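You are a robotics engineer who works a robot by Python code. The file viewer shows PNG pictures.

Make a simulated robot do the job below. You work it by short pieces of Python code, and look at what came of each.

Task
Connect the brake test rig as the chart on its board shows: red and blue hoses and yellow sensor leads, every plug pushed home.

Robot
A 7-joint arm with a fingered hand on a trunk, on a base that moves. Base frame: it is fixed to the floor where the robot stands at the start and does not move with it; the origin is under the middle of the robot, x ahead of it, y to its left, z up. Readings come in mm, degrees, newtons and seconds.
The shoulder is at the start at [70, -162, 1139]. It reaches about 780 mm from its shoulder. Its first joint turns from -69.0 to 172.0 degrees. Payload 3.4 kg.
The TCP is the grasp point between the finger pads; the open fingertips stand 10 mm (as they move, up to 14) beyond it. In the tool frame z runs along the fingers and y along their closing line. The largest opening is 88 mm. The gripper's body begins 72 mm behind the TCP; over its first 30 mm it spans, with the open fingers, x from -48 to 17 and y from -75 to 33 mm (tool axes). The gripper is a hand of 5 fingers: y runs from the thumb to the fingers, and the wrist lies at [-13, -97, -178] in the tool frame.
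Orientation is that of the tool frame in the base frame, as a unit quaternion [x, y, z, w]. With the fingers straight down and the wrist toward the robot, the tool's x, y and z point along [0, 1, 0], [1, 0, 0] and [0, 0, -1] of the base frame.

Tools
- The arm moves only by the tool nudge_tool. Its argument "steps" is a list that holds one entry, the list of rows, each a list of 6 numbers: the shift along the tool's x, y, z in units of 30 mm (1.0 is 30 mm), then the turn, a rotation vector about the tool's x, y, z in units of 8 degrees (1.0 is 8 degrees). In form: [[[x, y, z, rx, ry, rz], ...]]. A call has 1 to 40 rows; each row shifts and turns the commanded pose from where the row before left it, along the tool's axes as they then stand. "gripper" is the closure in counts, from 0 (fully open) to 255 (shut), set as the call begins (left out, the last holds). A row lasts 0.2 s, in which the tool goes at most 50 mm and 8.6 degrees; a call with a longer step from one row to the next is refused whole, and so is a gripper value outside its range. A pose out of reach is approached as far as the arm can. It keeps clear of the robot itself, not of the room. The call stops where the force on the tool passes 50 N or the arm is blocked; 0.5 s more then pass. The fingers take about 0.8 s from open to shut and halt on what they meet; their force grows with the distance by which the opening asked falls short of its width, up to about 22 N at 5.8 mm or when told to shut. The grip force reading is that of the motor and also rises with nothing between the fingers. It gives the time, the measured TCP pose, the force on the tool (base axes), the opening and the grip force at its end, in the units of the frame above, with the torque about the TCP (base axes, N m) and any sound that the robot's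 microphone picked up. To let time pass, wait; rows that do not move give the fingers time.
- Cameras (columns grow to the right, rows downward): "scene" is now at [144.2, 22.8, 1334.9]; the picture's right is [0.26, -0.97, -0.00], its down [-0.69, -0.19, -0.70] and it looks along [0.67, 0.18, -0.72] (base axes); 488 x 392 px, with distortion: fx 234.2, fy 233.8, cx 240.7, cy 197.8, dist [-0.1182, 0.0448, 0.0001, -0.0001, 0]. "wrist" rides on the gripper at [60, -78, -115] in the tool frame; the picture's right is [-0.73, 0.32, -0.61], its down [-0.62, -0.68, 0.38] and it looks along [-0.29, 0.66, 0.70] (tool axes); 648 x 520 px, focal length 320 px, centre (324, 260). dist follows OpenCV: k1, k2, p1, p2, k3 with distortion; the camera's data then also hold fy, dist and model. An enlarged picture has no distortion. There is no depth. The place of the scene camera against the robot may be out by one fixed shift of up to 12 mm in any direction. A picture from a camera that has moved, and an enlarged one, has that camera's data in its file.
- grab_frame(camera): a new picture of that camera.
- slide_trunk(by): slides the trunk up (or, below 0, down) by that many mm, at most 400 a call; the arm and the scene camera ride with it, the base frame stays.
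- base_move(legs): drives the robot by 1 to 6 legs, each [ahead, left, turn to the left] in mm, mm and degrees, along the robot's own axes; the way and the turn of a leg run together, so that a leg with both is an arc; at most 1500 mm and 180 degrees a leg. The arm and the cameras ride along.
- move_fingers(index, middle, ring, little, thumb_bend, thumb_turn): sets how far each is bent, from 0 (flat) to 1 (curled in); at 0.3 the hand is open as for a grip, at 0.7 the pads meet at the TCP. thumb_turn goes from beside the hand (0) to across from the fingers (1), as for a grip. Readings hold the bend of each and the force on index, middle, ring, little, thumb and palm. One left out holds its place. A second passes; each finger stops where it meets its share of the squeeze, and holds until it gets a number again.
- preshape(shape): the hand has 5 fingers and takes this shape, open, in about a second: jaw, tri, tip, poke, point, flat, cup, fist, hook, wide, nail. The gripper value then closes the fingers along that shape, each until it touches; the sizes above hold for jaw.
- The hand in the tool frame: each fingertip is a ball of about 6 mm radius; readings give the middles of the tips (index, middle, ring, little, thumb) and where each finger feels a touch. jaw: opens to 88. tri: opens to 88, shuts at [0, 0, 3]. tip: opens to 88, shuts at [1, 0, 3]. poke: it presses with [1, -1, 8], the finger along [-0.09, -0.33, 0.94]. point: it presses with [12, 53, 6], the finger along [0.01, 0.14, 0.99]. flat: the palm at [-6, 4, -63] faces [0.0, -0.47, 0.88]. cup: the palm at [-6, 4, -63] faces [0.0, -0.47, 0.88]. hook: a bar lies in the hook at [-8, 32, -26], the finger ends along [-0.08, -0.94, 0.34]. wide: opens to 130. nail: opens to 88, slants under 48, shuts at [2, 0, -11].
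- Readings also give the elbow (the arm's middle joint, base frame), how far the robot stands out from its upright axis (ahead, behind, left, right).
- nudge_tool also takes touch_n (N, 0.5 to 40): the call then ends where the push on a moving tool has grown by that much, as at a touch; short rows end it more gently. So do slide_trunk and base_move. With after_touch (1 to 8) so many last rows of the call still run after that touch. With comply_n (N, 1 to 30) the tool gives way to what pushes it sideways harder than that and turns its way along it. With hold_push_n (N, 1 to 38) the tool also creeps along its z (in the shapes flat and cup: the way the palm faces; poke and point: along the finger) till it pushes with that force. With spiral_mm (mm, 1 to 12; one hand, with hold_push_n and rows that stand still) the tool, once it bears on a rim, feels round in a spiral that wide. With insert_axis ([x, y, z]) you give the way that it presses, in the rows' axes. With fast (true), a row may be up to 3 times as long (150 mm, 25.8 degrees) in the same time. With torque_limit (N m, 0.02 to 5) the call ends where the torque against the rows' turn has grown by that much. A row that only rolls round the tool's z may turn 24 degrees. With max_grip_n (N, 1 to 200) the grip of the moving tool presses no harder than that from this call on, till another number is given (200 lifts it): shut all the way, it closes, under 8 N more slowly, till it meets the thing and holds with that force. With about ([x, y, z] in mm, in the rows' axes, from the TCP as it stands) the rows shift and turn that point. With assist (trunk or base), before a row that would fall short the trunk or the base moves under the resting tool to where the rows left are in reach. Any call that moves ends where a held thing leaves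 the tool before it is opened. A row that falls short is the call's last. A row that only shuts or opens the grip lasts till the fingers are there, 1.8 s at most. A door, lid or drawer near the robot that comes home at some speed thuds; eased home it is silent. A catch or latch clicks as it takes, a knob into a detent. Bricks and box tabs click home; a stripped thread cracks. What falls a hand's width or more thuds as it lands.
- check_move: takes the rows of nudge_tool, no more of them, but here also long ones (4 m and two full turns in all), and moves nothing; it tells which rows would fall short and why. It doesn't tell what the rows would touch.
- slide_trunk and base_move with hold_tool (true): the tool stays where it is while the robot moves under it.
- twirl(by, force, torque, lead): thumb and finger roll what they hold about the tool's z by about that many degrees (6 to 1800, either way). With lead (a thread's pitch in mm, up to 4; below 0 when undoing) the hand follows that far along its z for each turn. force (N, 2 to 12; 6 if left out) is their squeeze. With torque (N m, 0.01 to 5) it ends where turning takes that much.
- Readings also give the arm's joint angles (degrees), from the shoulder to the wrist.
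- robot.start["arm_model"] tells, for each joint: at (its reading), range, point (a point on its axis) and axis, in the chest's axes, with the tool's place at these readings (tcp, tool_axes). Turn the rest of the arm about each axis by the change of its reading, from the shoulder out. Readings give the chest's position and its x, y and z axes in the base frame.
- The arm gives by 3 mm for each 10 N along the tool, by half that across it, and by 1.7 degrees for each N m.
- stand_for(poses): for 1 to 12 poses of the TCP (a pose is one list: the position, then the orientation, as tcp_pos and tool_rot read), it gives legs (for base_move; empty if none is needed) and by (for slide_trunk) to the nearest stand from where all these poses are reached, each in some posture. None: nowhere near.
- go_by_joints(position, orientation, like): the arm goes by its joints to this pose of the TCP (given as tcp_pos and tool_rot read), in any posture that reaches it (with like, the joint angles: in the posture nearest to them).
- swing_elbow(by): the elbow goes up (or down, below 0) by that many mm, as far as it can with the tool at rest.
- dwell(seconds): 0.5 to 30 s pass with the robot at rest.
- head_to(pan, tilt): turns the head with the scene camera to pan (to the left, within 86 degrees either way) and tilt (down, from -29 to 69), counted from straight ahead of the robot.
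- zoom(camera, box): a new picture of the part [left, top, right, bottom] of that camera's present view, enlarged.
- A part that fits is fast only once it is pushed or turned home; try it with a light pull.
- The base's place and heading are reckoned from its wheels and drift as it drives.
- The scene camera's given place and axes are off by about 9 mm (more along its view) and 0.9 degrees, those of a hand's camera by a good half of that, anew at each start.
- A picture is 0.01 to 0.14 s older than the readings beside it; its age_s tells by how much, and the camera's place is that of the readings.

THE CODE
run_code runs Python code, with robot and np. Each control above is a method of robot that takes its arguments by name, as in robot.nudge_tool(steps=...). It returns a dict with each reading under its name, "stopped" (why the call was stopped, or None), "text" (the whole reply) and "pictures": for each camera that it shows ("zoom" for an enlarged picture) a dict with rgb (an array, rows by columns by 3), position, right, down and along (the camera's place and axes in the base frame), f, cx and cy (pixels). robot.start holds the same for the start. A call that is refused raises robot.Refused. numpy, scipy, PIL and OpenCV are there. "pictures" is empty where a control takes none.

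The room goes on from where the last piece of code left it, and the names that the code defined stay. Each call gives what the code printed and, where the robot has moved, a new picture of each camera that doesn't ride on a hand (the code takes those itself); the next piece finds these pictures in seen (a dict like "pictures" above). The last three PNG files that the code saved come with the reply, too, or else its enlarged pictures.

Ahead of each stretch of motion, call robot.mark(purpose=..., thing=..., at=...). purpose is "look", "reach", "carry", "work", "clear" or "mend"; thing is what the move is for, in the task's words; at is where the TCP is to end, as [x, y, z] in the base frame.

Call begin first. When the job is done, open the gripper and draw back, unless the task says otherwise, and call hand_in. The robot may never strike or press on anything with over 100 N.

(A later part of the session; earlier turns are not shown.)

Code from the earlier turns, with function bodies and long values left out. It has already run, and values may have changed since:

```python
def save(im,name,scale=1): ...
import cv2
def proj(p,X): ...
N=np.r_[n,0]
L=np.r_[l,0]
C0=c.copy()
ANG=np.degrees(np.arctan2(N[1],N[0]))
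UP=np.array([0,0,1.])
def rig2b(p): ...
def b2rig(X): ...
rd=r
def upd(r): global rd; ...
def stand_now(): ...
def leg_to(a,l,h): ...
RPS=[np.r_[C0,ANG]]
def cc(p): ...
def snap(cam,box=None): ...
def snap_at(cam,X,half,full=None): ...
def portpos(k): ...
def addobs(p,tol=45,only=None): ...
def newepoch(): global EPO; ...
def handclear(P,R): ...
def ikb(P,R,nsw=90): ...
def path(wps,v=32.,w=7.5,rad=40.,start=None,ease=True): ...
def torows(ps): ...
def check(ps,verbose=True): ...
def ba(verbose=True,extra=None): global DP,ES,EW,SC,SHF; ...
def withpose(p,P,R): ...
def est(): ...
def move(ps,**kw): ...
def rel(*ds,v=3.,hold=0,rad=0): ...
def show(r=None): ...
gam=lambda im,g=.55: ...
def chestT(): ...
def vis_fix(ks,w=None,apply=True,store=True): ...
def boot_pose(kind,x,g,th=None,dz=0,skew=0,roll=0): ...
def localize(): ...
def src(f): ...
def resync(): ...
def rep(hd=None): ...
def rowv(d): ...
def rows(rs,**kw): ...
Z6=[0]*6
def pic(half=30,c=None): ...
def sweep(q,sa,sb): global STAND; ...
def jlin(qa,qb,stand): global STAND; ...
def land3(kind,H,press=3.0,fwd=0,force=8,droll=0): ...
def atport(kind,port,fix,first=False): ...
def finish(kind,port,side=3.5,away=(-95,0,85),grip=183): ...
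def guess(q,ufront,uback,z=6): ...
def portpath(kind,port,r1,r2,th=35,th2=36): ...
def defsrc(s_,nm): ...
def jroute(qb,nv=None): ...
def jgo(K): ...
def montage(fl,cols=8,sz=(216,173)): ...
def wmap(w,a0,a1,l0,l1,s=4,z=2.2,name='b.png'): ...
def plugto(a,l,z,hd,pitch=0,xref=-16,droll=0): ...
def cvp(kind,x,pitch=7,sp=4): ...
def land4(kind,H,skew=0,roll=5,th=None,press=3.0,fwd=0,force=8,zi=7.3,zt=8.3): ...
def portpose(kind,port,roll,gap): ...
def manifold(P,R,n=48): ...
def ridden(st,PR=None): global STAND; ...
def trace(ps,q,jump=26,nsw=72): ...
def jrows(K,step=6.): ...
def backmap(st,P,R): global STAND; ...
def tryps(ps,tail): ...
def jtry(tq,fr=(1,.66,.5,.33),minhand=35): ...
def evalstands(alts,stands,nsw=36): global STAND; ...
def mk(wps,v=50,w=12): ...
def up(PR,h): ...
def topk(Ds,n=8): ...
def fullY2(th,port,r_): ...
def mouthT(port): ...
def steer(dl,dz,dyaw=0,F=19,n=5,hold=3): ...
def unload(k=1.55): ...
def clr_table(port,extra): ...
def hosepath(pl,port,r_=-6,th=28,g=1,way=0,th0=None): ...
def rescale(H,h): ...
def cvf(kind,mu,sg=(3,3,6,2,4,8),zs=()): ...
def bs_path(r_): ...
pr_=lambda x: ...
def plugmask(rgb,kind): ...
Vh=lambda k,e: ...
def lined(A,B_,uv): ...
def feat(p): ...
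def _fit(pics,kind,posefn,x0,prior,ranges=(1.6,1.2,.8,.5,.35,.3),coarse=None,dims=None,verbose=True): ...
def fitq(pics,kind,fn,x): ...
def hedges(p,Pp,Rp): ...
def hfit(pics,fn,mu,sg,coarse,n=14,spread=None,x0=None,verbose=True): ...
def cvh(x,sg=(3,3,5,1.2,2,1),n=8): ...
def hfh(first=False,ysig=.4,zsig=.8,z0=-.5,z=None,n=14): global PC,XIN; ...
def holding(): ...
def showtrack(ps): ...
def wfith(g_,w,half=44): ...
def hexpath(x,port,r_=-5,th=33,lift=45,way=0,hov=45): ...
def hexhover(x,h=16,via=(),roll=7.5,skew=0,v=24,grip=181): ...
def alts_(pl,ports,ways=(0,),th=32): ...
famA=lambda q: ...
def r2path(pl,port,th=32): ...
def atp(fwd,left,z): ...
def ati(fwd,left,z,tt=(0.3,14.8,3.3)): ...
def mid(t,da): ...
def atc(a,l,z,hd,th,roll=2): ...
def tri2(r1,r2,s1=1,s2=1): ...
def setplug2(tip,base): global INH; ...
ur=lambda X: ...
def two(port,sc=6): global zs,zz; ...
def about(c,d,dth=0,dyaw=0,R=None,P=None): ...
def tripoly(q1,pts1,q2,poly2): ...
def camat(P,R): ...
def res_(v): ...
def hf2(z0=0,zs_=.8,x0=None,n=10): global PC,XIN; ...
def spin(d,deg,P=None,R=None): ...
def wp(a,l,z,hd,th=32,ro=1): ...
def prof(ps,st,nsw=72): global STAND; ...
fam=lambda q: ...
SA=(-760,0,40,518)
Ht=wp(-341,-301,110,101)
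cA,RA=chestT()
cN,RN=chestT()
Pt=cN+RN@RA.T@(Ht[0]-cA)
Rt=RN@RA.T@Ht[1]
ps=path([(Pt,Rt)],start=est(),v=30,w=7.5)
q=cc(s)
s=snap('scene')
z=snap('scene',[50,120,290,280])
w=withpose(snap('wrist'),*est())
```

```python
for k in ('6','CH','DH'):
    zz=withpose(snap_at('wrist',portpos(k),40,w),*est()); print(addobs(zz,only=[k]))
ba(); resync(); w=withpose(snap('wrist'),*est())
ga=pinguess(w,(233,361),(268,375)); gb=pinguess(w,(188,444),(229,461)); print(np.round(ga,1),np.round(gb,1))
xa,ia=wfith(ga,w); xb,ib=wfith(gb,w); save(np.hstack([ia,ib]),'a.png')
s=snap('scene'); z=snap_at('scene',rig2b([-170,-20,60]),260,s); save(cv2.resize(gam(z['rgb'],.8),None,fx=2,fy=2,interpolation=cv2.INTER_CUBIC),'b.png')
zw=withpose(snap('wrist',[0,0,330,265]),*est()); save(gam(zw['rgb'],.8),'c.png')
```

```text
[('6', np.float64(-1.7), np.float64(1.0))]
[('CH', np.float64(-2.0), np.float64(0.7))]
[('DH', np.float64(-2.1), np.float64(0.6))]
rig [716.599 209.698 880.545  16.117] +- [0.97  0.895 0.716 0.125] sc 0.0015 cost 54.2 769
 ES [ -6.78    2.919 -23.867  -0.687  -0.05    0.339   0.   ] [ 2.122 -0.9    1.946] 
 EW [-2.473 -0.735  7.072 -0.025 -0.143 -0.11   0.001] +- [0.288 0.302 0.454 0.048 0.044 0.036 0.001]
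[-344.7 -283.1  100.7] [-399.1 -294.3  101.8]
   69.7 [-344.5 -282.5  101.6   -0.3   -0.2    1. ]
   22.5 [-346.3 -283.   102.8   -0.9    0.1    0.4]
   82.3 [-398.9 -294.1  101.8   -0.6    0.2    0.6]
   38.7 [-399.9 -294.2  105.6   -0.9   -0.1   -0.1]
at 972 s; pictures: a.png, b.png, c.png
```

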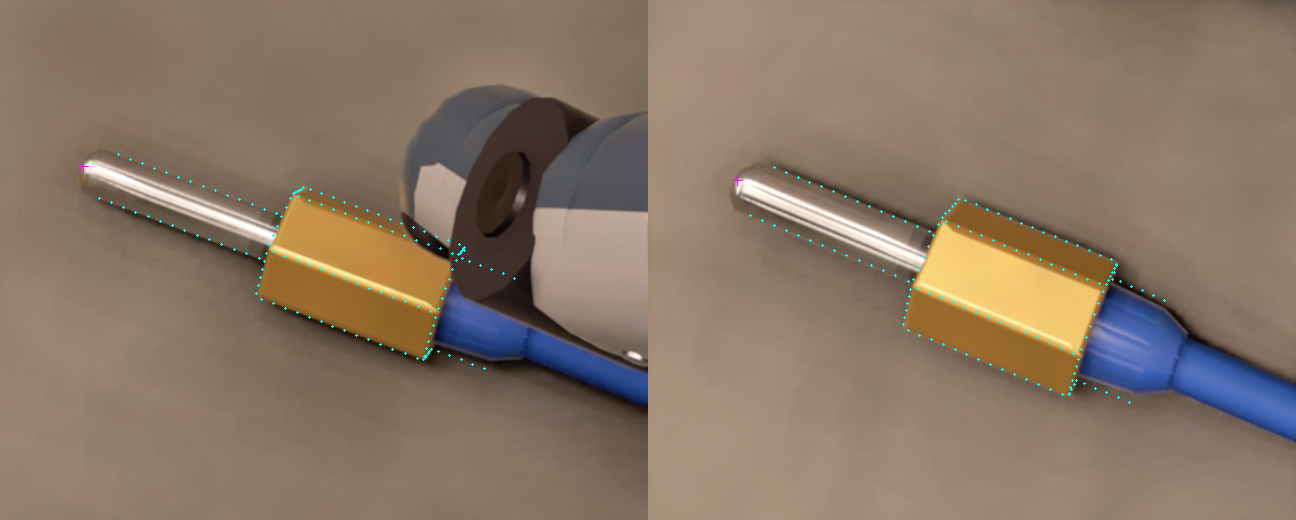

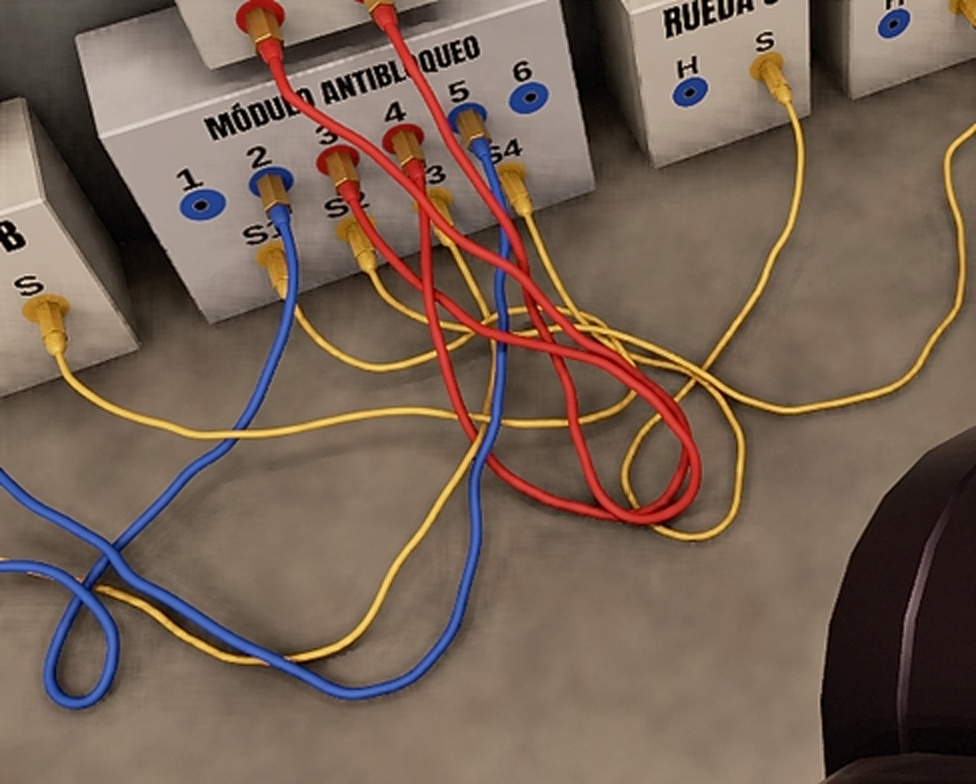

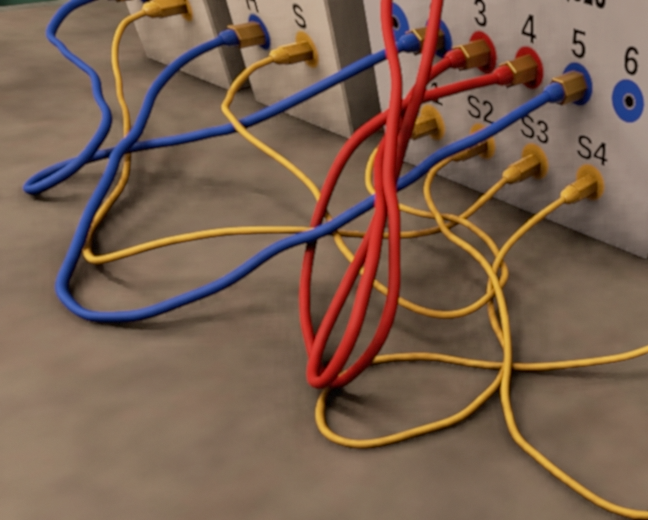

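```python
BACK=18.5; xa[3]=-.6
Pn,Rn=boot_pose('h',xa,1,dz=14,roll=1.5)
robot.mark(purpose='reach',thing='near plug of the front blue hose',at=(Pn-UP*14).tolist())
ps=path([(Pn+UP*25,Rn),(Pn,Rn)],start=est(),v=22,rad=20)
if check(ps): move(ps,gripper=190)
H=cvh(xa,sg=(3,3,5,.6,2,1))
```

```text
7 rows; hand clearance 23.9 | every row is in reach
meas-plan [ 0.9  1.7 -0.5] 0.11 t 973.5 tcp(rig) [-338.8 -300.7   23.2] F(rig) [-0.5  0.4  0.3] w 22.8 gf 0.0 ff [0.0, 0.1, 0.1, 0.0, 0.1, 0.0] q [-32, 28, 57, 56, 96, -67, -53]
   74.0 [-344.4 -282.3  102.1   -0.5   -0.8    0.2]
boot - pinch (along,left,up) [ -0.23   1.28 -13.2 ] yaw 0.5
at 973 s; pictures: scene, a.png
```

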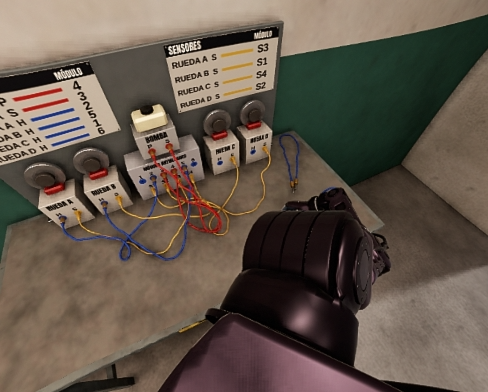

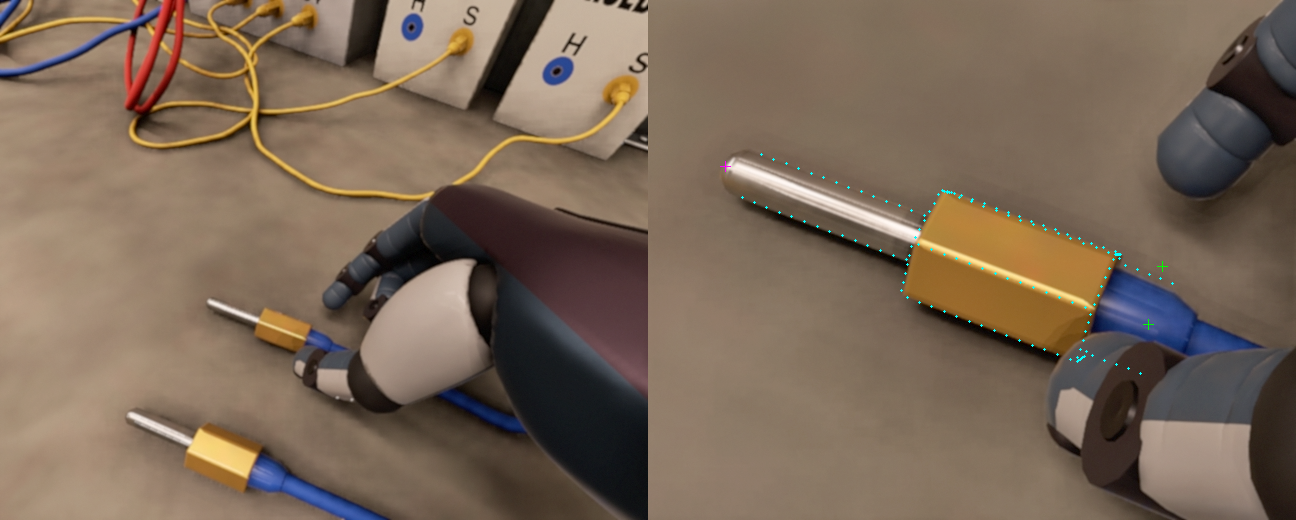

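```python
pick(H,'CH','blue hose plug to RUEDA C H',roll=1.5)
```

```text
6 rows; hand clearance 6.9 | every row is in reach
meas-plan [ 1.  -1.3  3.2] 0.32 t 975.1 tcp(rig) [-339.  -302.7    8.9] F(rig) [ 0.9  0.  10.2] w 21.8 gf 0.1 ff [7.0, 0.0, 0.0, 0.0, 3.0, 0.1] q [-29, 30, 56, 49, 96, -68, -58]
   mean F(rig) [ 1.  -0.1  8.6]
   > touch: [[-4.2, 16.8, 8.8], -, -, -, [-4.0, -19.2, 10.5]]
  tip 0 [ 0.  17.1  3.7] z 6.51 touch(along,left,up) [-0.8  0.4 -6.5] f 7.0
  tip 4 [  0.4 -18.5   3.3] z 7.81 touch(along,left,up) [ 0.1  0.9 -8.4] f 3.0
t 976.5 tcp(rig) [-338.4 -302.5    8.6] F(rig) [2.5 0.5 8. ] w 7.7 gf 9.7 ff [15.9, 0.1, 0.0, 0.1, 9.7, 0.0] q [-29, 30, 56, 49, 96, -68, -58]
   mean F(rig) [ 2.4 -0.1  9.6]
   > touch: [[-0.8, 8.2, 5.5], -, -, -, [-0.1, -4.0, 4.0]]
  tip 0 [0.8 8.8 3.1] z 7.34 touch(along,left,up) [-0.1  0.7 -2.9] f 15.9
  tip 4 [ 1.1 -8.2  3.3] z 7.7 touch(along,left,up) [-0.6 -4.2 -1.3] f 9.7
t 978.0 tcp(rig) [-339.6 -301.9   40. ] F(rig) [-0.2  0.5 -0.5] w 6.5 gf 6.0 ff [5.5, 0.0, 0.1, 0.0, 5.7, 0.1] q [-34, 28, 58, 61, 96, -68, -49]
   > touch: [[-0.8, 6.2, 3.4], -, -, -, [0.6, -4.1, 3.2]]
  tip 0 [0.6 9.9 2.7] z 37.98 touch(along,left,up) [-0.8  3.7 -1.2] f 5.5
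  tip 4 [ 1.1 -8.2  3.3] z 38.26 touch(along,left,up) [-0.5 -4.1 -0.3] f 5.7
   82.2 [ 1.   0.1 -1.   2.  -1.7  4.5]
   79.9 [ 1.  -0.  -0.7  1.6 -1.4 -4. ]
   78.9 [ 1.   0.2 -1.   0.9  0.1  4.8]
plug axis [-0.243  0.97   0.031] centre [-344.1 -280.9   36.3] in tool [16.5  0.4 14. ]
  PC [0.18 1.17 3.21]
at 978 s; pictures: scene, a.png
```

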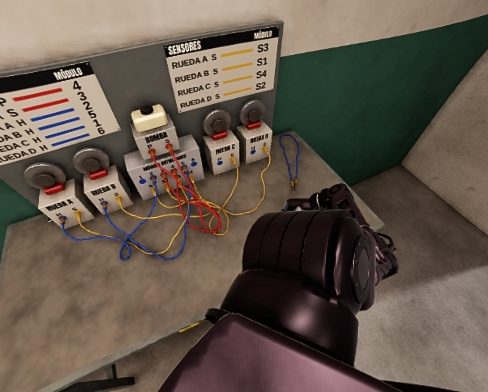

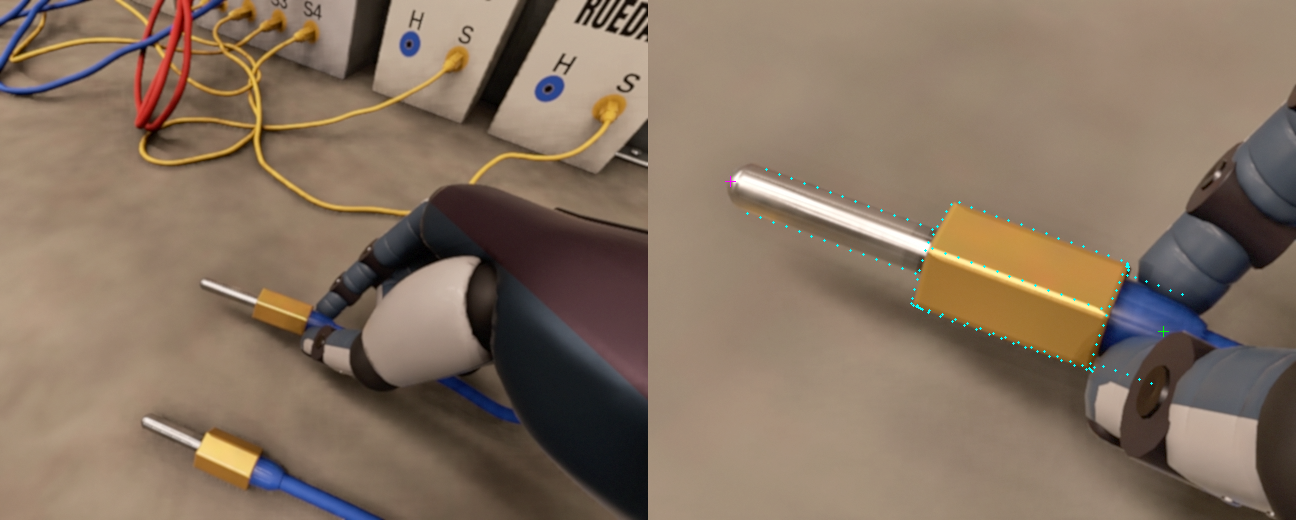

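```python
E_=aimtip('CH',13,2,3,-2)
ps=path([plugto(-312,-245,38,72,-1),plugto(-235,-208,44,32,0),plugto(-145,-202,58,6,2,droll=-2),E_],start=est(),v=24,w=6.5,rad=45)
robot.mark(purpose='carry',thing='blue hose plug to RUEDA C H',at=E_[0].tolist())
showtrack(ps)
if check(ps+[(E_[0]+N*43,E_[1])]):
    r=move(ps); rep()
    if not r.get('stopped'): e=tipchk('CH',['CH','DH'],z0=-.7)
```

```text
margin 23 [[-41, 30, 48, 64, 108, -57, -48], [-32, 9, 50, 96, 42, -38, 29], [1, 5, 48, 91, -26, -58, 85], [35, 12, 68, 54, -67, -48, 96]]
22 rows; hand clearance 20.4 | every row is in reach
meas-plan [-0.6  1.   0.6] 0.28 t 983.4 tcp(rig) [ -76.1 -202.3   65.9] F(rig) [ 0.1 -0.2  0.4] w 3.7 gf 6.7 ff [6.4, 0.0, 0.0, 0.0, 6.8, 0.0] q [30, 13, 58, 56, -58, -53, 99]
   > touch: [[0.1, 5.6, 4.1], -, -, -, [-2.5, -4.1, 3.5]]
  tip 0 [1.  9.1 3.2] z 64.29 touch(along,left,up) [-0.4  3.5 -1.3] f 6.4
  tip 4 [-3.1 -7.   2.2] z 62.779999999999994 touch(along,left,up) [ 1.1 -2.9 -0.8] f 6.8
  hole CH off(l,z) [ 0.06 -0.29] r 3.71 44
  hole DH off(l,z) [-1.7  -1.16] r 3.63 32
  fix [ 0.43 -0.29 -0.05]
   66.5 [ 0.8 -0.  -2.9 21.8 -5.  -9.5]
   58.2 [ 0.4  0.5 -2.  21.3 -3.5  7.4]
   49.9 [ 0.2  0.1 -2.2 15.8  3.5 -4.8]
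plug axis [0.93  0.366 0.004] centre [ -56.8 -196.8   59.4] in tool [13.9 -5.7 13.9]
  PC [-0.65  1.08  3.37]
tip-port [-18.21  20.71   1.56] yaw 21.5 nose-up 0.2
at 983 s; pictures: scene, a.png
```

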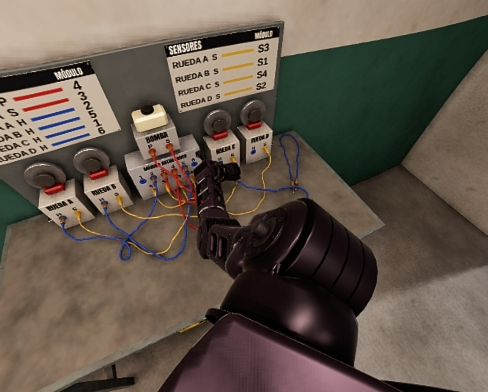

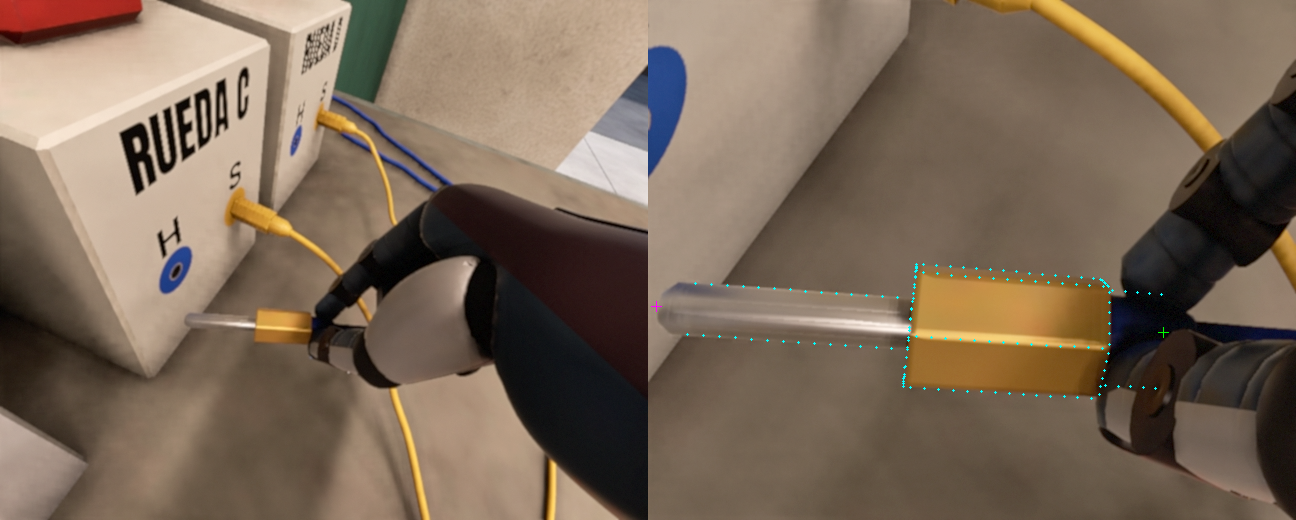

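```python
Pn,Rn=aimtip('CH',6,3,1)
print([round(handclear(Pn+N*d,Rn)) for d in (0,16,25)], np.degrees(np.arctan2(Rn[:,2]@N,-Rn[:,2]@UP)).round(1), b2rig(Pn+Rn@np.array([60,-78,-115.])).round())
ps=path([(Pn,Rn)],start=est(),v=8,w=5)
showtrack(ps+[(Pn+N*18,Rn)])
if check(ps+[(Pn+N*18,Rn)]):
    r=move(ps,touch_n=3); rep()
    if not r.get('stopped'): e=tipchk('CH',['CH','DH'],z0=-2,zsig=1.2)
```

```text
[24, 15, 14] 24.6 [ -38. -126.  192.]
margin -99 None
7 rows; hand clearance 14.1 | would fall short: row 7 (row 7: the arm is stretched; short by 18.0 mm and 0.0 degrees; the last pose is in reach with the trunk moved by -150.0 mm; with assist the robot looks for a place from which the rows are in reach)
at 983 s; pictures: scene
```

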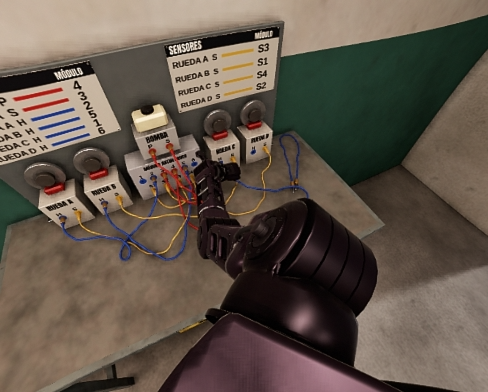

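```python
for yaw in (3,6,9,12):
  for pit in (1,-3):
    for ro in (-8,-2,6):
        Pn,Rn=aimtip('CH',6,yaw,pit,ro); Pe=Pn+N*17+L*np.sin(np.radians(yaw))*58*.7
        ps=path([(Pn,Rn),(Pe,Rn)],start=est(),v=8,w=5,rad=0)
        t=robot.check_move(steps=[torows(ps)])['text']; Q,m=ikb(Pe,Rn)
        print(yaw,pit,ro,round(handclear(Pe,Rn)),t[:22].replace('\n',' '),Q[m.argmax()].round() if len(Q) else None)
```

```text
3 1 -8 6 would fall short: row  None
3 1 -2 15 would fall short: row  None
3 1 6 26 would fall short: row  None
3 -3 -8 10 would fall short: row  None
3 -3 -2 16 would fall short: row  None
3 -3 6 25 would fall short: row  None
6 1 -8 9 would fall short: row  None
6 1 -2 16 would fall short: row  None
6 1 6 24 would fall short: row  None
6 -3 -8 15 would fall short: row  None
6 -3 -2 19 would fall short: row  None
6 -3 6 25 every row is in reach  [  57.   42. -130.   18.   95.  -51.  154.]
9 1 -8 13 would fall short: row  None
9 1 -2 18 would fall short: row  None
9 1 6 23 every row is in reach  [  57.   42. -131.   15.  101.  -51.  143.]
9 -3 -8 20 would fall short: row  None
9 -3 -2 23 every row is in reach  None
9 -3 6 23 every row is in reach  [ 41.  27.  52.  27. -61. -56. 123.]
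12 1 -8 17 would fall short: row  None
12 1 -2 21 every row is in reach  [  56.   41. -129.   17.   88.  -53.  151.]
12 1 6 21 every row is in reach  [  59.   47. -123.   25.   87.  -50.  148.]
12 -3 -8 25 every row is in reach  None
12 -3 -2 23 every row is in reach  [ 37.  28.  34.  25. -55. -58. 132.]
12 -3 6 21 every row is in reach  [ 43.  23.  68.  31. -72. -51. 115.]
at 983 s; pictures: scene
```

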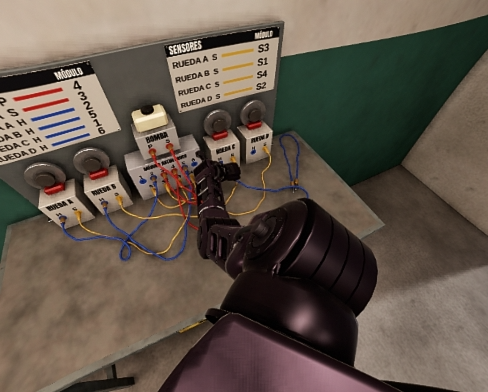

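```python
sn=stand_now(); Pn,Rn=aimtip('CH',6,4,0,2); Pe=Pn+N*17+L*3
for dz in (0,-30,-50,-70,-100):
    STAND=tuple(sn[:3])+(sn[3]+dz,)
    try:
        Q,m=ikb(Pe,Rn); ok=(Q[:,2]>0) if len(Q) else []
        Qb,mb=ikb(*wp(-396,-313,7.5,102)); okb=(Qb[:,0]<10)&(Qb[:,2]>10)&(Qb[:,5]<0)
        print(dz,(Q[ok][m[ok].argmax()].round(),m[ok].max().round()) if len(Q) else None,'| pick b',mb[okb].max().round())
    finally: STAND=None
```

```text
0 None | pick b 21.0
-30 (array([ 50.,  26.,  71.,  24., -88., -59., 125.]), np.float64(22.0)) | pick b 19.0
-50 (array([ 64.,  21., 111.,  35.,  49.,  47., -58.]), np.float64(33.0)) | pick b 18.0
-70 (array([ 67.,  19., 110.,  43.,  50.,  45., -63.]), np.float64(36.0)) | pick b 16.0
-100 (array([ 72.,  17., 109.,  50.,  52.,  44., -70.]), np.float64(37.0)) | pick b 14.0
at 983 s; pictures: none, as the robot has not moved
```

```python
upd(robot.slide_trunk(by=-65.,hold_tool=True)); resync(); show(); rep()
if min(rd['finger forces'][0],rd['finger forces'][4])>2:
    e=tipchk('CH',['CH','DH'],z0=-2,zsig=1.2)
    Pn,Rn=aimtip('CH',6,4,0,2)
    ps=path([(Pn,Rn)],start=est(),v=9,w=6)
    if check(ps+[(Pn+N*18,Rn)]):
        r=move(ps,touch_n=3) if False else move(ps); rep()
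        if not r.get('stopped'): e=tipchk('CH',['CH','DH'],z0=-2,zsig=1.2)
```

```text
t 984.8 tcp(rig) [ -76.5 -203.2   65.8] F(rig) [-0.9 -0.2 -0.2] w 3.7 gf 6.1 ff [6.3, 0.1, 0.0, 0.0, 6.6, 0.1] q [32, 10, 58, 72, -54, -62, 86]
   > touch: [[-0.8, 5.3, 4.4], -, -, -, [-1.6, -4.8, 3.2]]
  tip 0 [1.  9.1 3.2] z 64.83 touch(along,left,up) [-1.   3.7 -2. ] f 6.3
  tip 4 [-3.1 -7.   2.2] z 63.32 touch(along,left,up) [ 1.8 -2.2 -0.1] f 6.6
  hole CH off(l,z) [-0.87 -1.34] r 3.75 43
  hole DH off(l,z) [-3.73 -1.89] r 3.67 25
  fix [ 1.06 -0.11 -0.32]
   75.6 [ 1.1 -0.2 -2.8 21.2 -5.5 -9.5]
   67.4 [ 0.8 -0.  -2.4 19.9 -3.5 -9.6]
   64.1 [ 0.6  0.  -2.4 18.4 -1.2 -9.8]
plug axis [0.933 0.358 0.012] centre [ -56.3 -197.3   59.8] in tool [14.  -5.6 13.9]
  PC [-0.89  0.88  3.42]
tip-port [-17.58  19.9    2.24] yaw 21.0 nose-up 0.7
5 rows; hand clearance 20.2 | every row is in reach
meas-plan [-1.6  0.1 -0.8] 0.36 t 986.1 tcp(rig) [ -68.  -205.1   63.7] F(rig) [0.3 0.  0. ] w 3.7 gf 6.4 ff [6.3, 0.0, 0.0, 0.0, 6.6, 0.1] q [41, 16, 59, 55, -65, -71, 106]
   > touch: [[-0.1, 5.4, 3.3], -, -, -, [-1.9, -3.3, 4.2]]
  tip 0 [1.  9.1 3.2] z 61.959999999999994 touch(along,left,up) [ 0.2  3.8 -0.4] f 6.3
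  tip 4 [-3.1 -7.   2.2] z 61.599999999999994 touch(along,left,up) [ 0.8 -4.1 -1.4] f 6.6
  hole CH off(l,z) [-1.26 -1.82] r 3.73 41
  fix [ 0.53  0.38 -0.02]
   74.5 [  1.3  -0.1  -2.8  22.2  -5.7 -10.1]
   67.5 [  1.1   0.1  -2.5  21.2  -4.1 -10. ]
   63.6 [  1.    0.1  -2.5  20.4  -2.7 -10.3]
plug axis [0.996 0.088 0.002] centre [ -47.9 -204.5   57.3] in tool [13.9 -5.9 14. ]
  PC [-1.08  1.02  3.45]
tip-port [-6.56  1.48 -0.6 ] yaw 5.1 nose-up 0.1
at 986 s; pictures: scene, a.png
```

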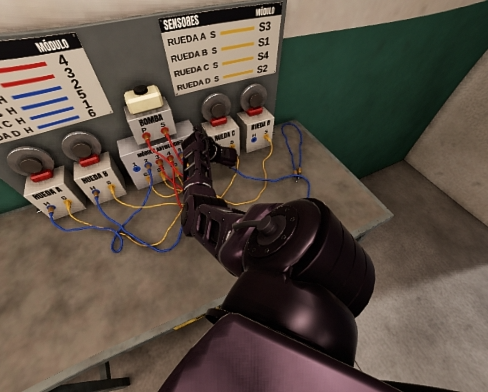

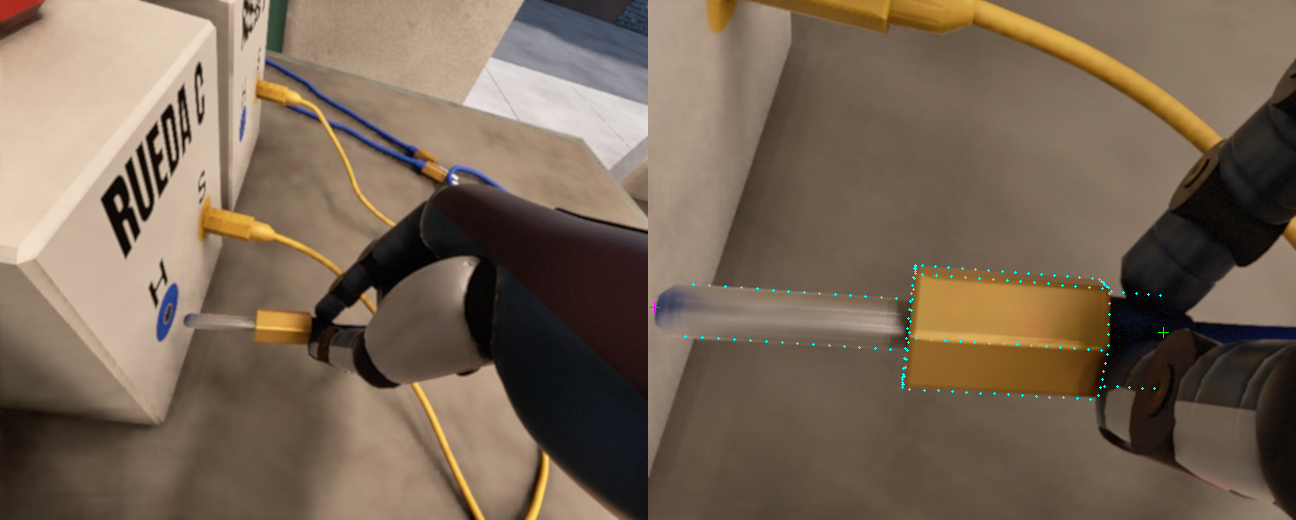

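```python
two('CH')
```

```text
tip-port [-6.6  1.5 -0.6]
at 986 s; pictures: a.png
```

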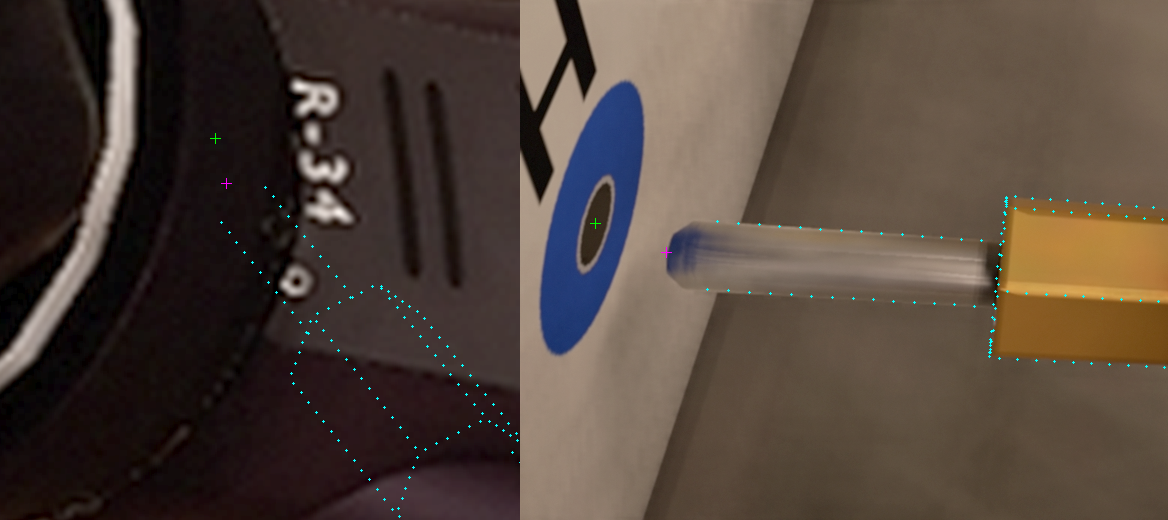

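```python
robot.mark(purpose='work',thing='blue hose plug into RUEDA C H',at=(est()[0]+N*16).tolist())
enter3('CH',d1=5,d2=10.5,touch=3)
xs=np.array([9.5,1,0,-10,0,0.]); w=withpose(snap('wrist'),*est()); xs,im=sockfit('CH',xs,n=8,sg=(6,4,4,30,.5,.5)); save(np.hstack([gam(w['rgb'],.8),im]),'a.png'); onaxis('CH',0);
```

```text
tip err [ 6.6 -1.5  0.6] boot err [3.8 0.7]
meas-plan [-0.9 -0.5 -0.7] 0.24 t 989.1 tcp(rig) [ -51.9 -200.9   64.2] F(rig) [-2.1  0.3  0.5] w 4.3 gf 10.2 ff [7.2, 0.0, 0.0, 0.1, 7.1, 0.0] q [44, 20, 57, 45, -67, -70, 111]
   > touch: [[-1.1, 4.8, 3.1], -, -, -, [-2.2, -3.5, 3.2]]
  tip 0 [1.  9.1 3.2] z 62.209999999999994 touch(along,left,up) [-0.6  4.7 -0.7] f 7.2
  tip 4 [-3.1 -7.   2.2] z 61.82 touch(along,left,up) [ 0.2 -3.7 -0.6] f 7.1
   82.1 [ 9.2  1.7 -2.9 -7.8  0.  -0. ]
   82.0 [ 9.2  1.7 -2.9 -7.8  0.  -0. ]
   82.0 [ 9.2  1.7 -2.9 -7.8  0.  -0. ]
boot [ -50.2 -203.7   55.5] boot-pinch [ 0.8 -1.3 -5.7]
pinch [ -51.2 -203.    61.2] off axis [-0.7  3.2] theta 24.7 yaw -16.9
at 989 s; pictures: scene, a.png
```

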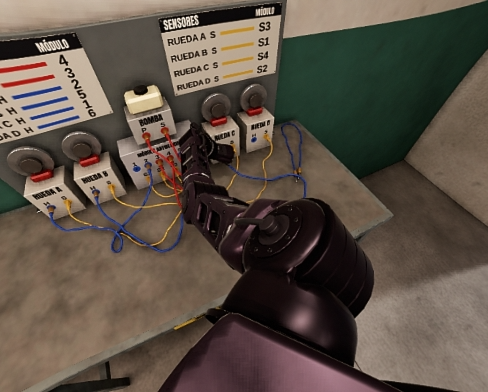

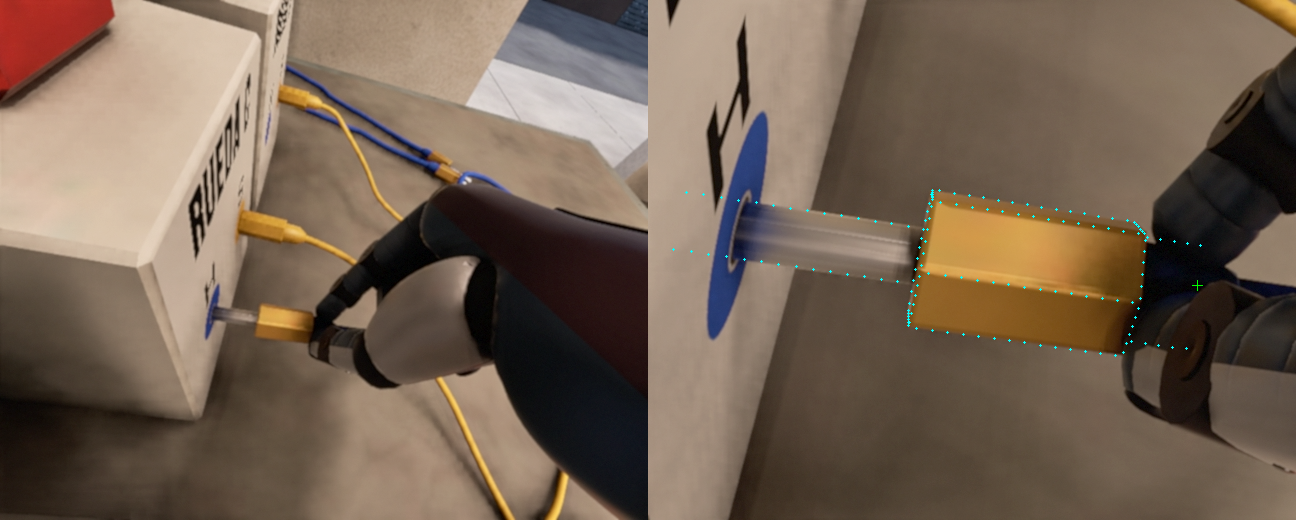

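```python
BACK=18; xs[2]=-1.8; xs[1]=1.5
robot.mark(purpose='reach',thing='boot of the blue plug in RUEDA C H',at=(portpos('CH')-N*52).tolist())
if regrip('CH',dth=7.5,dyaw=12,below=.3,droll=-2,grip=198):
    w=withpose(snap('wrist'),*est()); vis_fix(['DH'],w,store=False,apply=False)
    xs,im=sockfit('CH',xs,n=8); onaxis('CH',0); save(np.hstack([gam(w['rgb'],.8),im]),'a.png')
```

```text
8 rows; hand clearance 13.6 | every row is in reach
meas-plan [0.5 1.4 0.1] 0.41 t 991.4 tcp(rig) [ -52.  -203.6   57.2] F(rig) [ 0.1  0.3 -0.5] w 17.6 gf 0.0 ff [0.0, 0.1, 0.1, 0.1, 0.0, 0.1] q [35, 13, 59, 62, -56, -58, 98]
  hole DH off(l,z) [-1.41 -1.17] r 3.63 28
  fix [ 0.36 -0.08  0.29]
   79.2 [10.2  0.9 -1.  -9.1  0.2 -0. ]
   79.1 [10.2  0.9 -1.1 -9.2  0.2 -0. ]
   79.1 [10.2  0.8 -1.1 -9.2  0.1 -0. ]
boot [ -49.3 -202.9   57.1] boot-pinch [0.8 0.3 1.7]
pinch [ -50.2 -203.8   55.4] off axis [-1.5 -2.6] theta 33.2 yaw -5.0
at 991 s; pictures: scene, a.png
```

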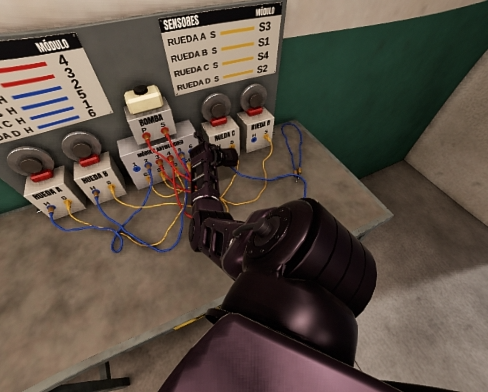

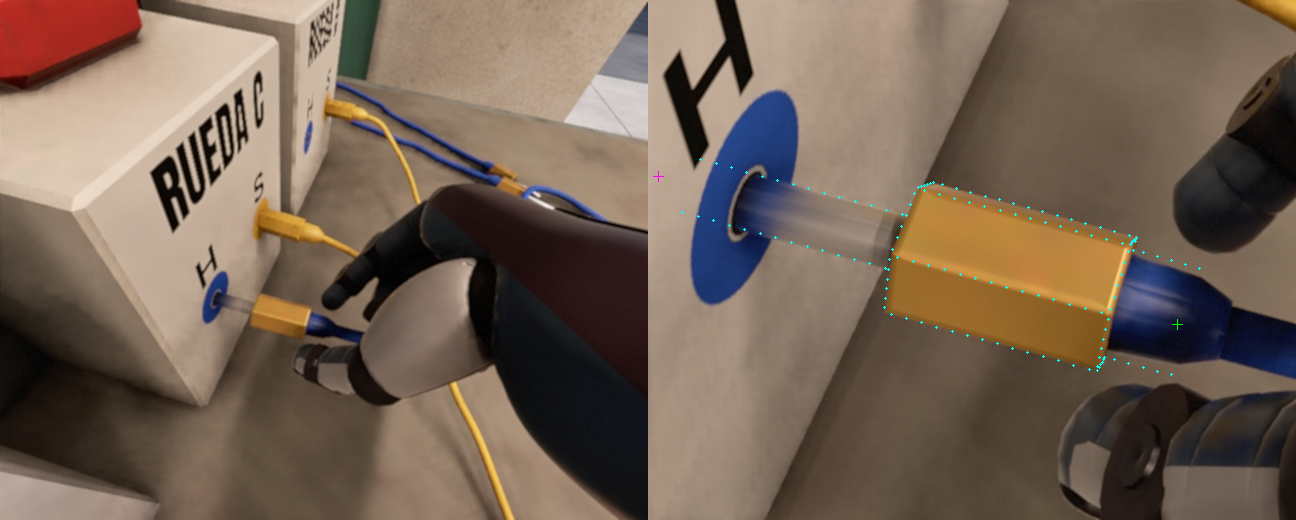

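```python
rows([rowv((0.1,.3,1.1))]+[Z6]*4,gripper=255,max_grip_n=14); rep()
robot.mark(purpose='work',thing='push the blue hose plug home in RUEDA C H',at=(portpos('CH')-N*32).tolist())
if min(rd['finger forces'][0],rd['finger forces'][4])>3:
    move(rel((2,.5,.6),(8.5,.9,.9),v=1.8),touch_n=7); rep()
    xs[0]=17; sockchk('CH',[]); print(mouthT('CH'))
```

```text
t 992.9 tcp(rig) [ -52.6 -205.5   59.1] F(rig) [0.2 1.1 0.7] w 3.4 gf 14.5 ff [13.8, 0.0, 0.1, 0.0, 13.3, 0.0] q [35, 13, 59, 63, -56, -58, 98]
   mean F(rig) [-0.3  0.8 -0.1]
   > touch: [[0.9, 4.0, 3.0], -, -, -, [1.1, -4.9, 1.9]]
  tip 0 [0.8 7.  3.1] z 58.0 touch(along,left,up) [0.3 3.  0.2] f 13.8
  tip 4 [-1.1 -9.1  1.6] z 58.739999999999995 touch(along,left,up) [ 1.6 -4.4  0.8] f 13.3
STOPPED: stopped in row 5: the force on the tool changed by as much as was asked; the commanded pose now lies on the row's line, as far along as the tool got
meas-plan [-7.5 -0.2  0.6] 0.17 t 994.4 tcp(rig) [ -51.4 -204.6   61.6] F(rig) [-3.  -0.3  0.3] w 2.3 gf 13.6 ff [14.3, 0.1, 0.0, 0.0, 13.1, 0.0] q [35, 14, 58, 62, -56, -58, 98]
   > touch: [[2.5, 5.4, 3.1], -, -, -, [0.6, -3.8, 1.7]]
  tip 0 [1.8 7.4 4.3] z 59.01 touch(along,left,up) [0.1 2.  1.5] f 14.3
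  tip 4 [-2.7 -8.   3.1] z 58.07 touch(along,left,up) [ 1.6 -4.5  2.8] f 13.1
  no hole
   74.3 [10.1  3.4  1.  -6.5 -0.5  0.4]
   74.3 [10.1  3.4  1.1 -6.5 -0.5  0.4]
   74.3 [10.1  3.4  1.  -6.5 -0.5  0.4]
boot [ -49.3 -205.7   59.4] boot-pinch [ 0.1 -1.8  1.6]
pinch [ -49.5 -204.5   57.7] off axis [-2.2 -0.3] theta 33.3 yaw -5.2
(array([ -9.,   9., -11.]), array([-10.,   3., -20.]), array([-2.995, -0.279,  0.3  ]))
at 994 s; pictures: scene, a.png
```

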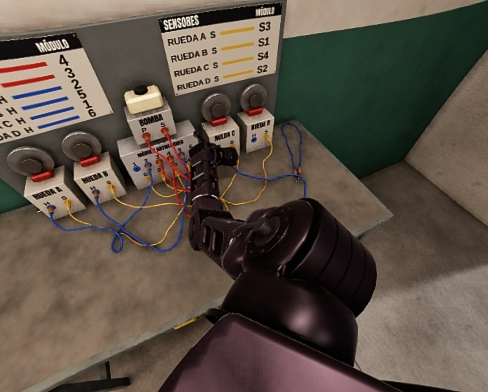

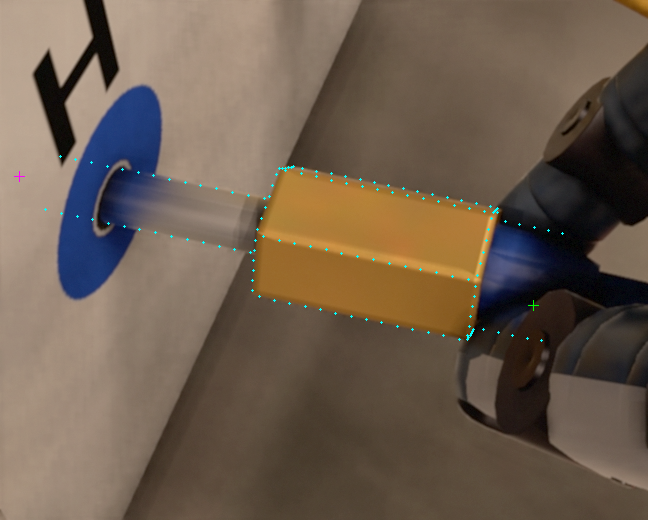

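```python
move(rel((0,3.,-1.),(7.5,3.4,-1.2),v=1.8),touch_n=7); rep()
xs[:3]=[16,0,0]; sockchk('CH',[]); print(mouthT('CH'))
```

```text
meas-plan [-0.6 -0.1  0.7] 0.12 t 995.9 tcp(rig) [ -44.5 -200.    60.1] F(rig) [-4.8 -0.8  0.1] w 2.4 gf 14.4 ff [15.3, 0.0, 0.1, 0.0, 13.2, 0.0] q [36, 15, 58, 59, -58, -58, 100]
   > touch: [[2.0, 5.0, 3.0], -, -, -, [0.5, -3.3, 2.6]]
  tip 0 [1.8 7.4 4.3] z 58.419999999999995 touch(along,left,up) [-0.3  2.4  1.3] f 15.3
  tip 4 [-0.9 -8.3  2.7] z 58.79 touch(along,left,up) [ 0.7 -5.1  0.7] f 13.2
  no hole
   75.7 [17.   0.9  0.1 -6.   0.   0.2]
   75.7 [17.   0.9  0.2 -6.  -0.   0.2]
   75.7 [17.   0.9  0.1 -6.   0.   0.2]
boot [ -42.5 -203.    58.3] boot-pinch [-0.7 -2.5  0.5]
pinch [ -41.9 -201.1   57.8] off axis [ 1.2 -0.2] theta 33.2 yaw -5.2
(array([-46.,   7.,  12.]), array([-48.,  14., -30.]), array([-4.81 , -0.796,  0.1  ]))
at 996 s; pictures: scene, a.png
```

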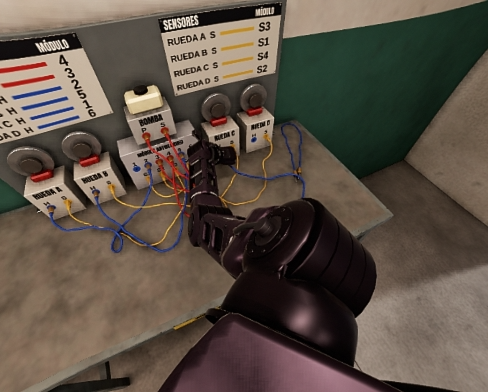

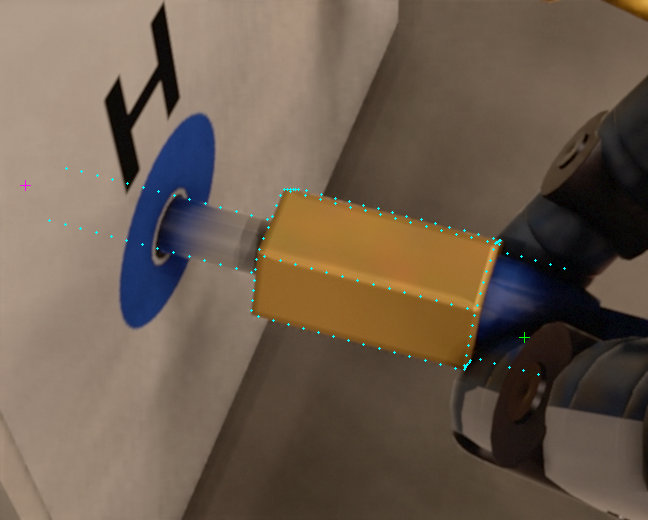

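```python
h=home('CH',F=16.5,it=5,dl0=1.8)
save(pic(30,portpos('CH')-N*15),'a.png')
```

```text
steer 1.7 0.1
t 997.9 tcp(rig) [ -36.4 -201.    59.5] F(rig) [-9.1 -1.1  0.7] w 2.4 gf 13.7 ff [13.9, 0.0, 0.0, 0.0, 13.0, 0.0] q [38, 17, 57, 54, -59, -57, 102]
   mean F(rig) [-10.2  -1.6   0.1]
   > touch: [[1.9, 8.9, 4.3], -, -, -, [-2.5, -3.7, 0.9]]
  tip 0 [2.2 9.6 4. ] z 57.69 touch(along,left,up) [-0.   0.7 -0.4] f 13.9
  tip 4 [-4.9 -6.   2.1] z 55.949999999999996 touch(along,left,up) [ 1.1 -2.5  2.2] f 13.0
steer 0.5 0.5
t 999.8 tcp(rig) [ -28.  -199.6   59.4] F(rig) [-9.  -1.9  0. ] w 2.0 gf 13.7 ff [13.8, 0.0, 0.1, 0.0, 14.3, 0.0] q [39, 18, 56, 51, -60, -56, 104]
   mean F(rig) [-9.1 -1.6 -0. ]
   > touch: [[1.4, 7.2, 3.9], -, -, -, [-1.8, -3.6, 0.7]]
   > heard: snap
  tip 0 [0.7 8.8 3.9] z 57.51 touch(along,left,up) [0.7 1.5 0.4] f 13.8
  tip 4 [-3.9 -5.6  2.6] z 56.57 touch(along,left,up) [ 0.5 -2.1  2.7] f 14.3
True (array([ 0., 46., 27.]), array([ -3.,  63., -40.]), array([-9.08 , -1.561, -0.01 ]))
at 1000 s; pictures: scene, a.png
```

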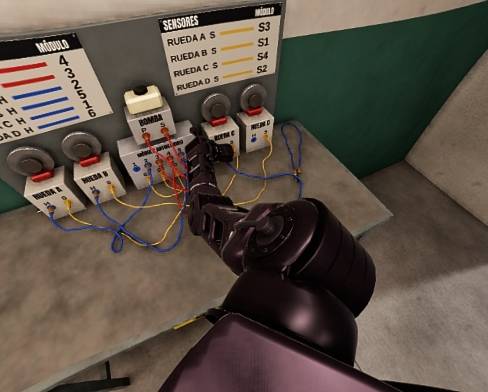

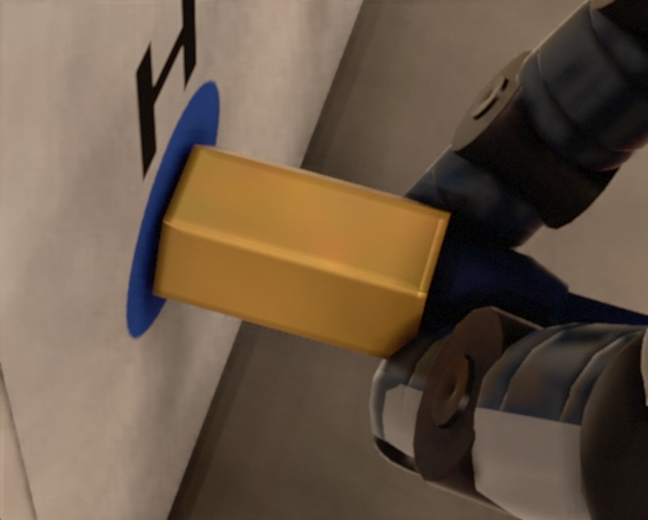

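```python
ok=finish('h','CH',side=1.5,away=(-130,-25,70),grip=188); print(ok)
if ok:
    w=withpose(snap('wrist'),*est())
    s=snap('scene'); z=snap('scene',[200,130,400,260]); save(cv2.resize(gam(z['rgb'],.8),None,fx=2,fy=2,interpolation=cv2.INTER_CUBIC),'b.png')
```

```text
t 1001.8 tcp(rig) [ -31.9 -199.2   58.6] F(rig) [-0.4 -0.7 -1.8] w 2.0 gf 6.2 ff [7.3, 0.1, 0.0, 0.0, 6.2, 0.0] q [38, 17, 57, 54, -59, -57, 102]
   mean F(rig) [-0.4 -0.7 -0.3]
   > touch: [[2.7, 7.4, 1.3], -, -, -, [1.2, -3.5, 1.5]]
t 1002.8 tcp(rig) [ -33.4 -200.1   58.9] F(rig) [ 4.4 -1.2 -3. ] w 2.6 gf 14.0 ff [12.5, 0.1, 0.0, 0.0, 11.0, 0.0] q [38, 16, 57, 55, -58, -57, 102]
   mean F(rig) [ 3.3 -0.2 -1.9]
   > touch: [[1.5, 6.7, 2.1], -, -, -, [1.0, -2.7, 1.2]]
PULL 3.3
10 rows; hand clearance 18.3 | every row is in reach
meas-plan [-0.7  1.6  3.1] 0.14 t 1006.0 tcp(rig) [-164.4 -223.4  132.4] F(rig) [-0.  -0.5  0.6] w 24.7 gf 0.0 ff [0.0, 0.0, 0.0, 0.1, 0.0, 0.0] q [27, 0, 64, 107, -45, -73, 70]
True
at 1006 s; pictures: scene, a.png, b.png
```

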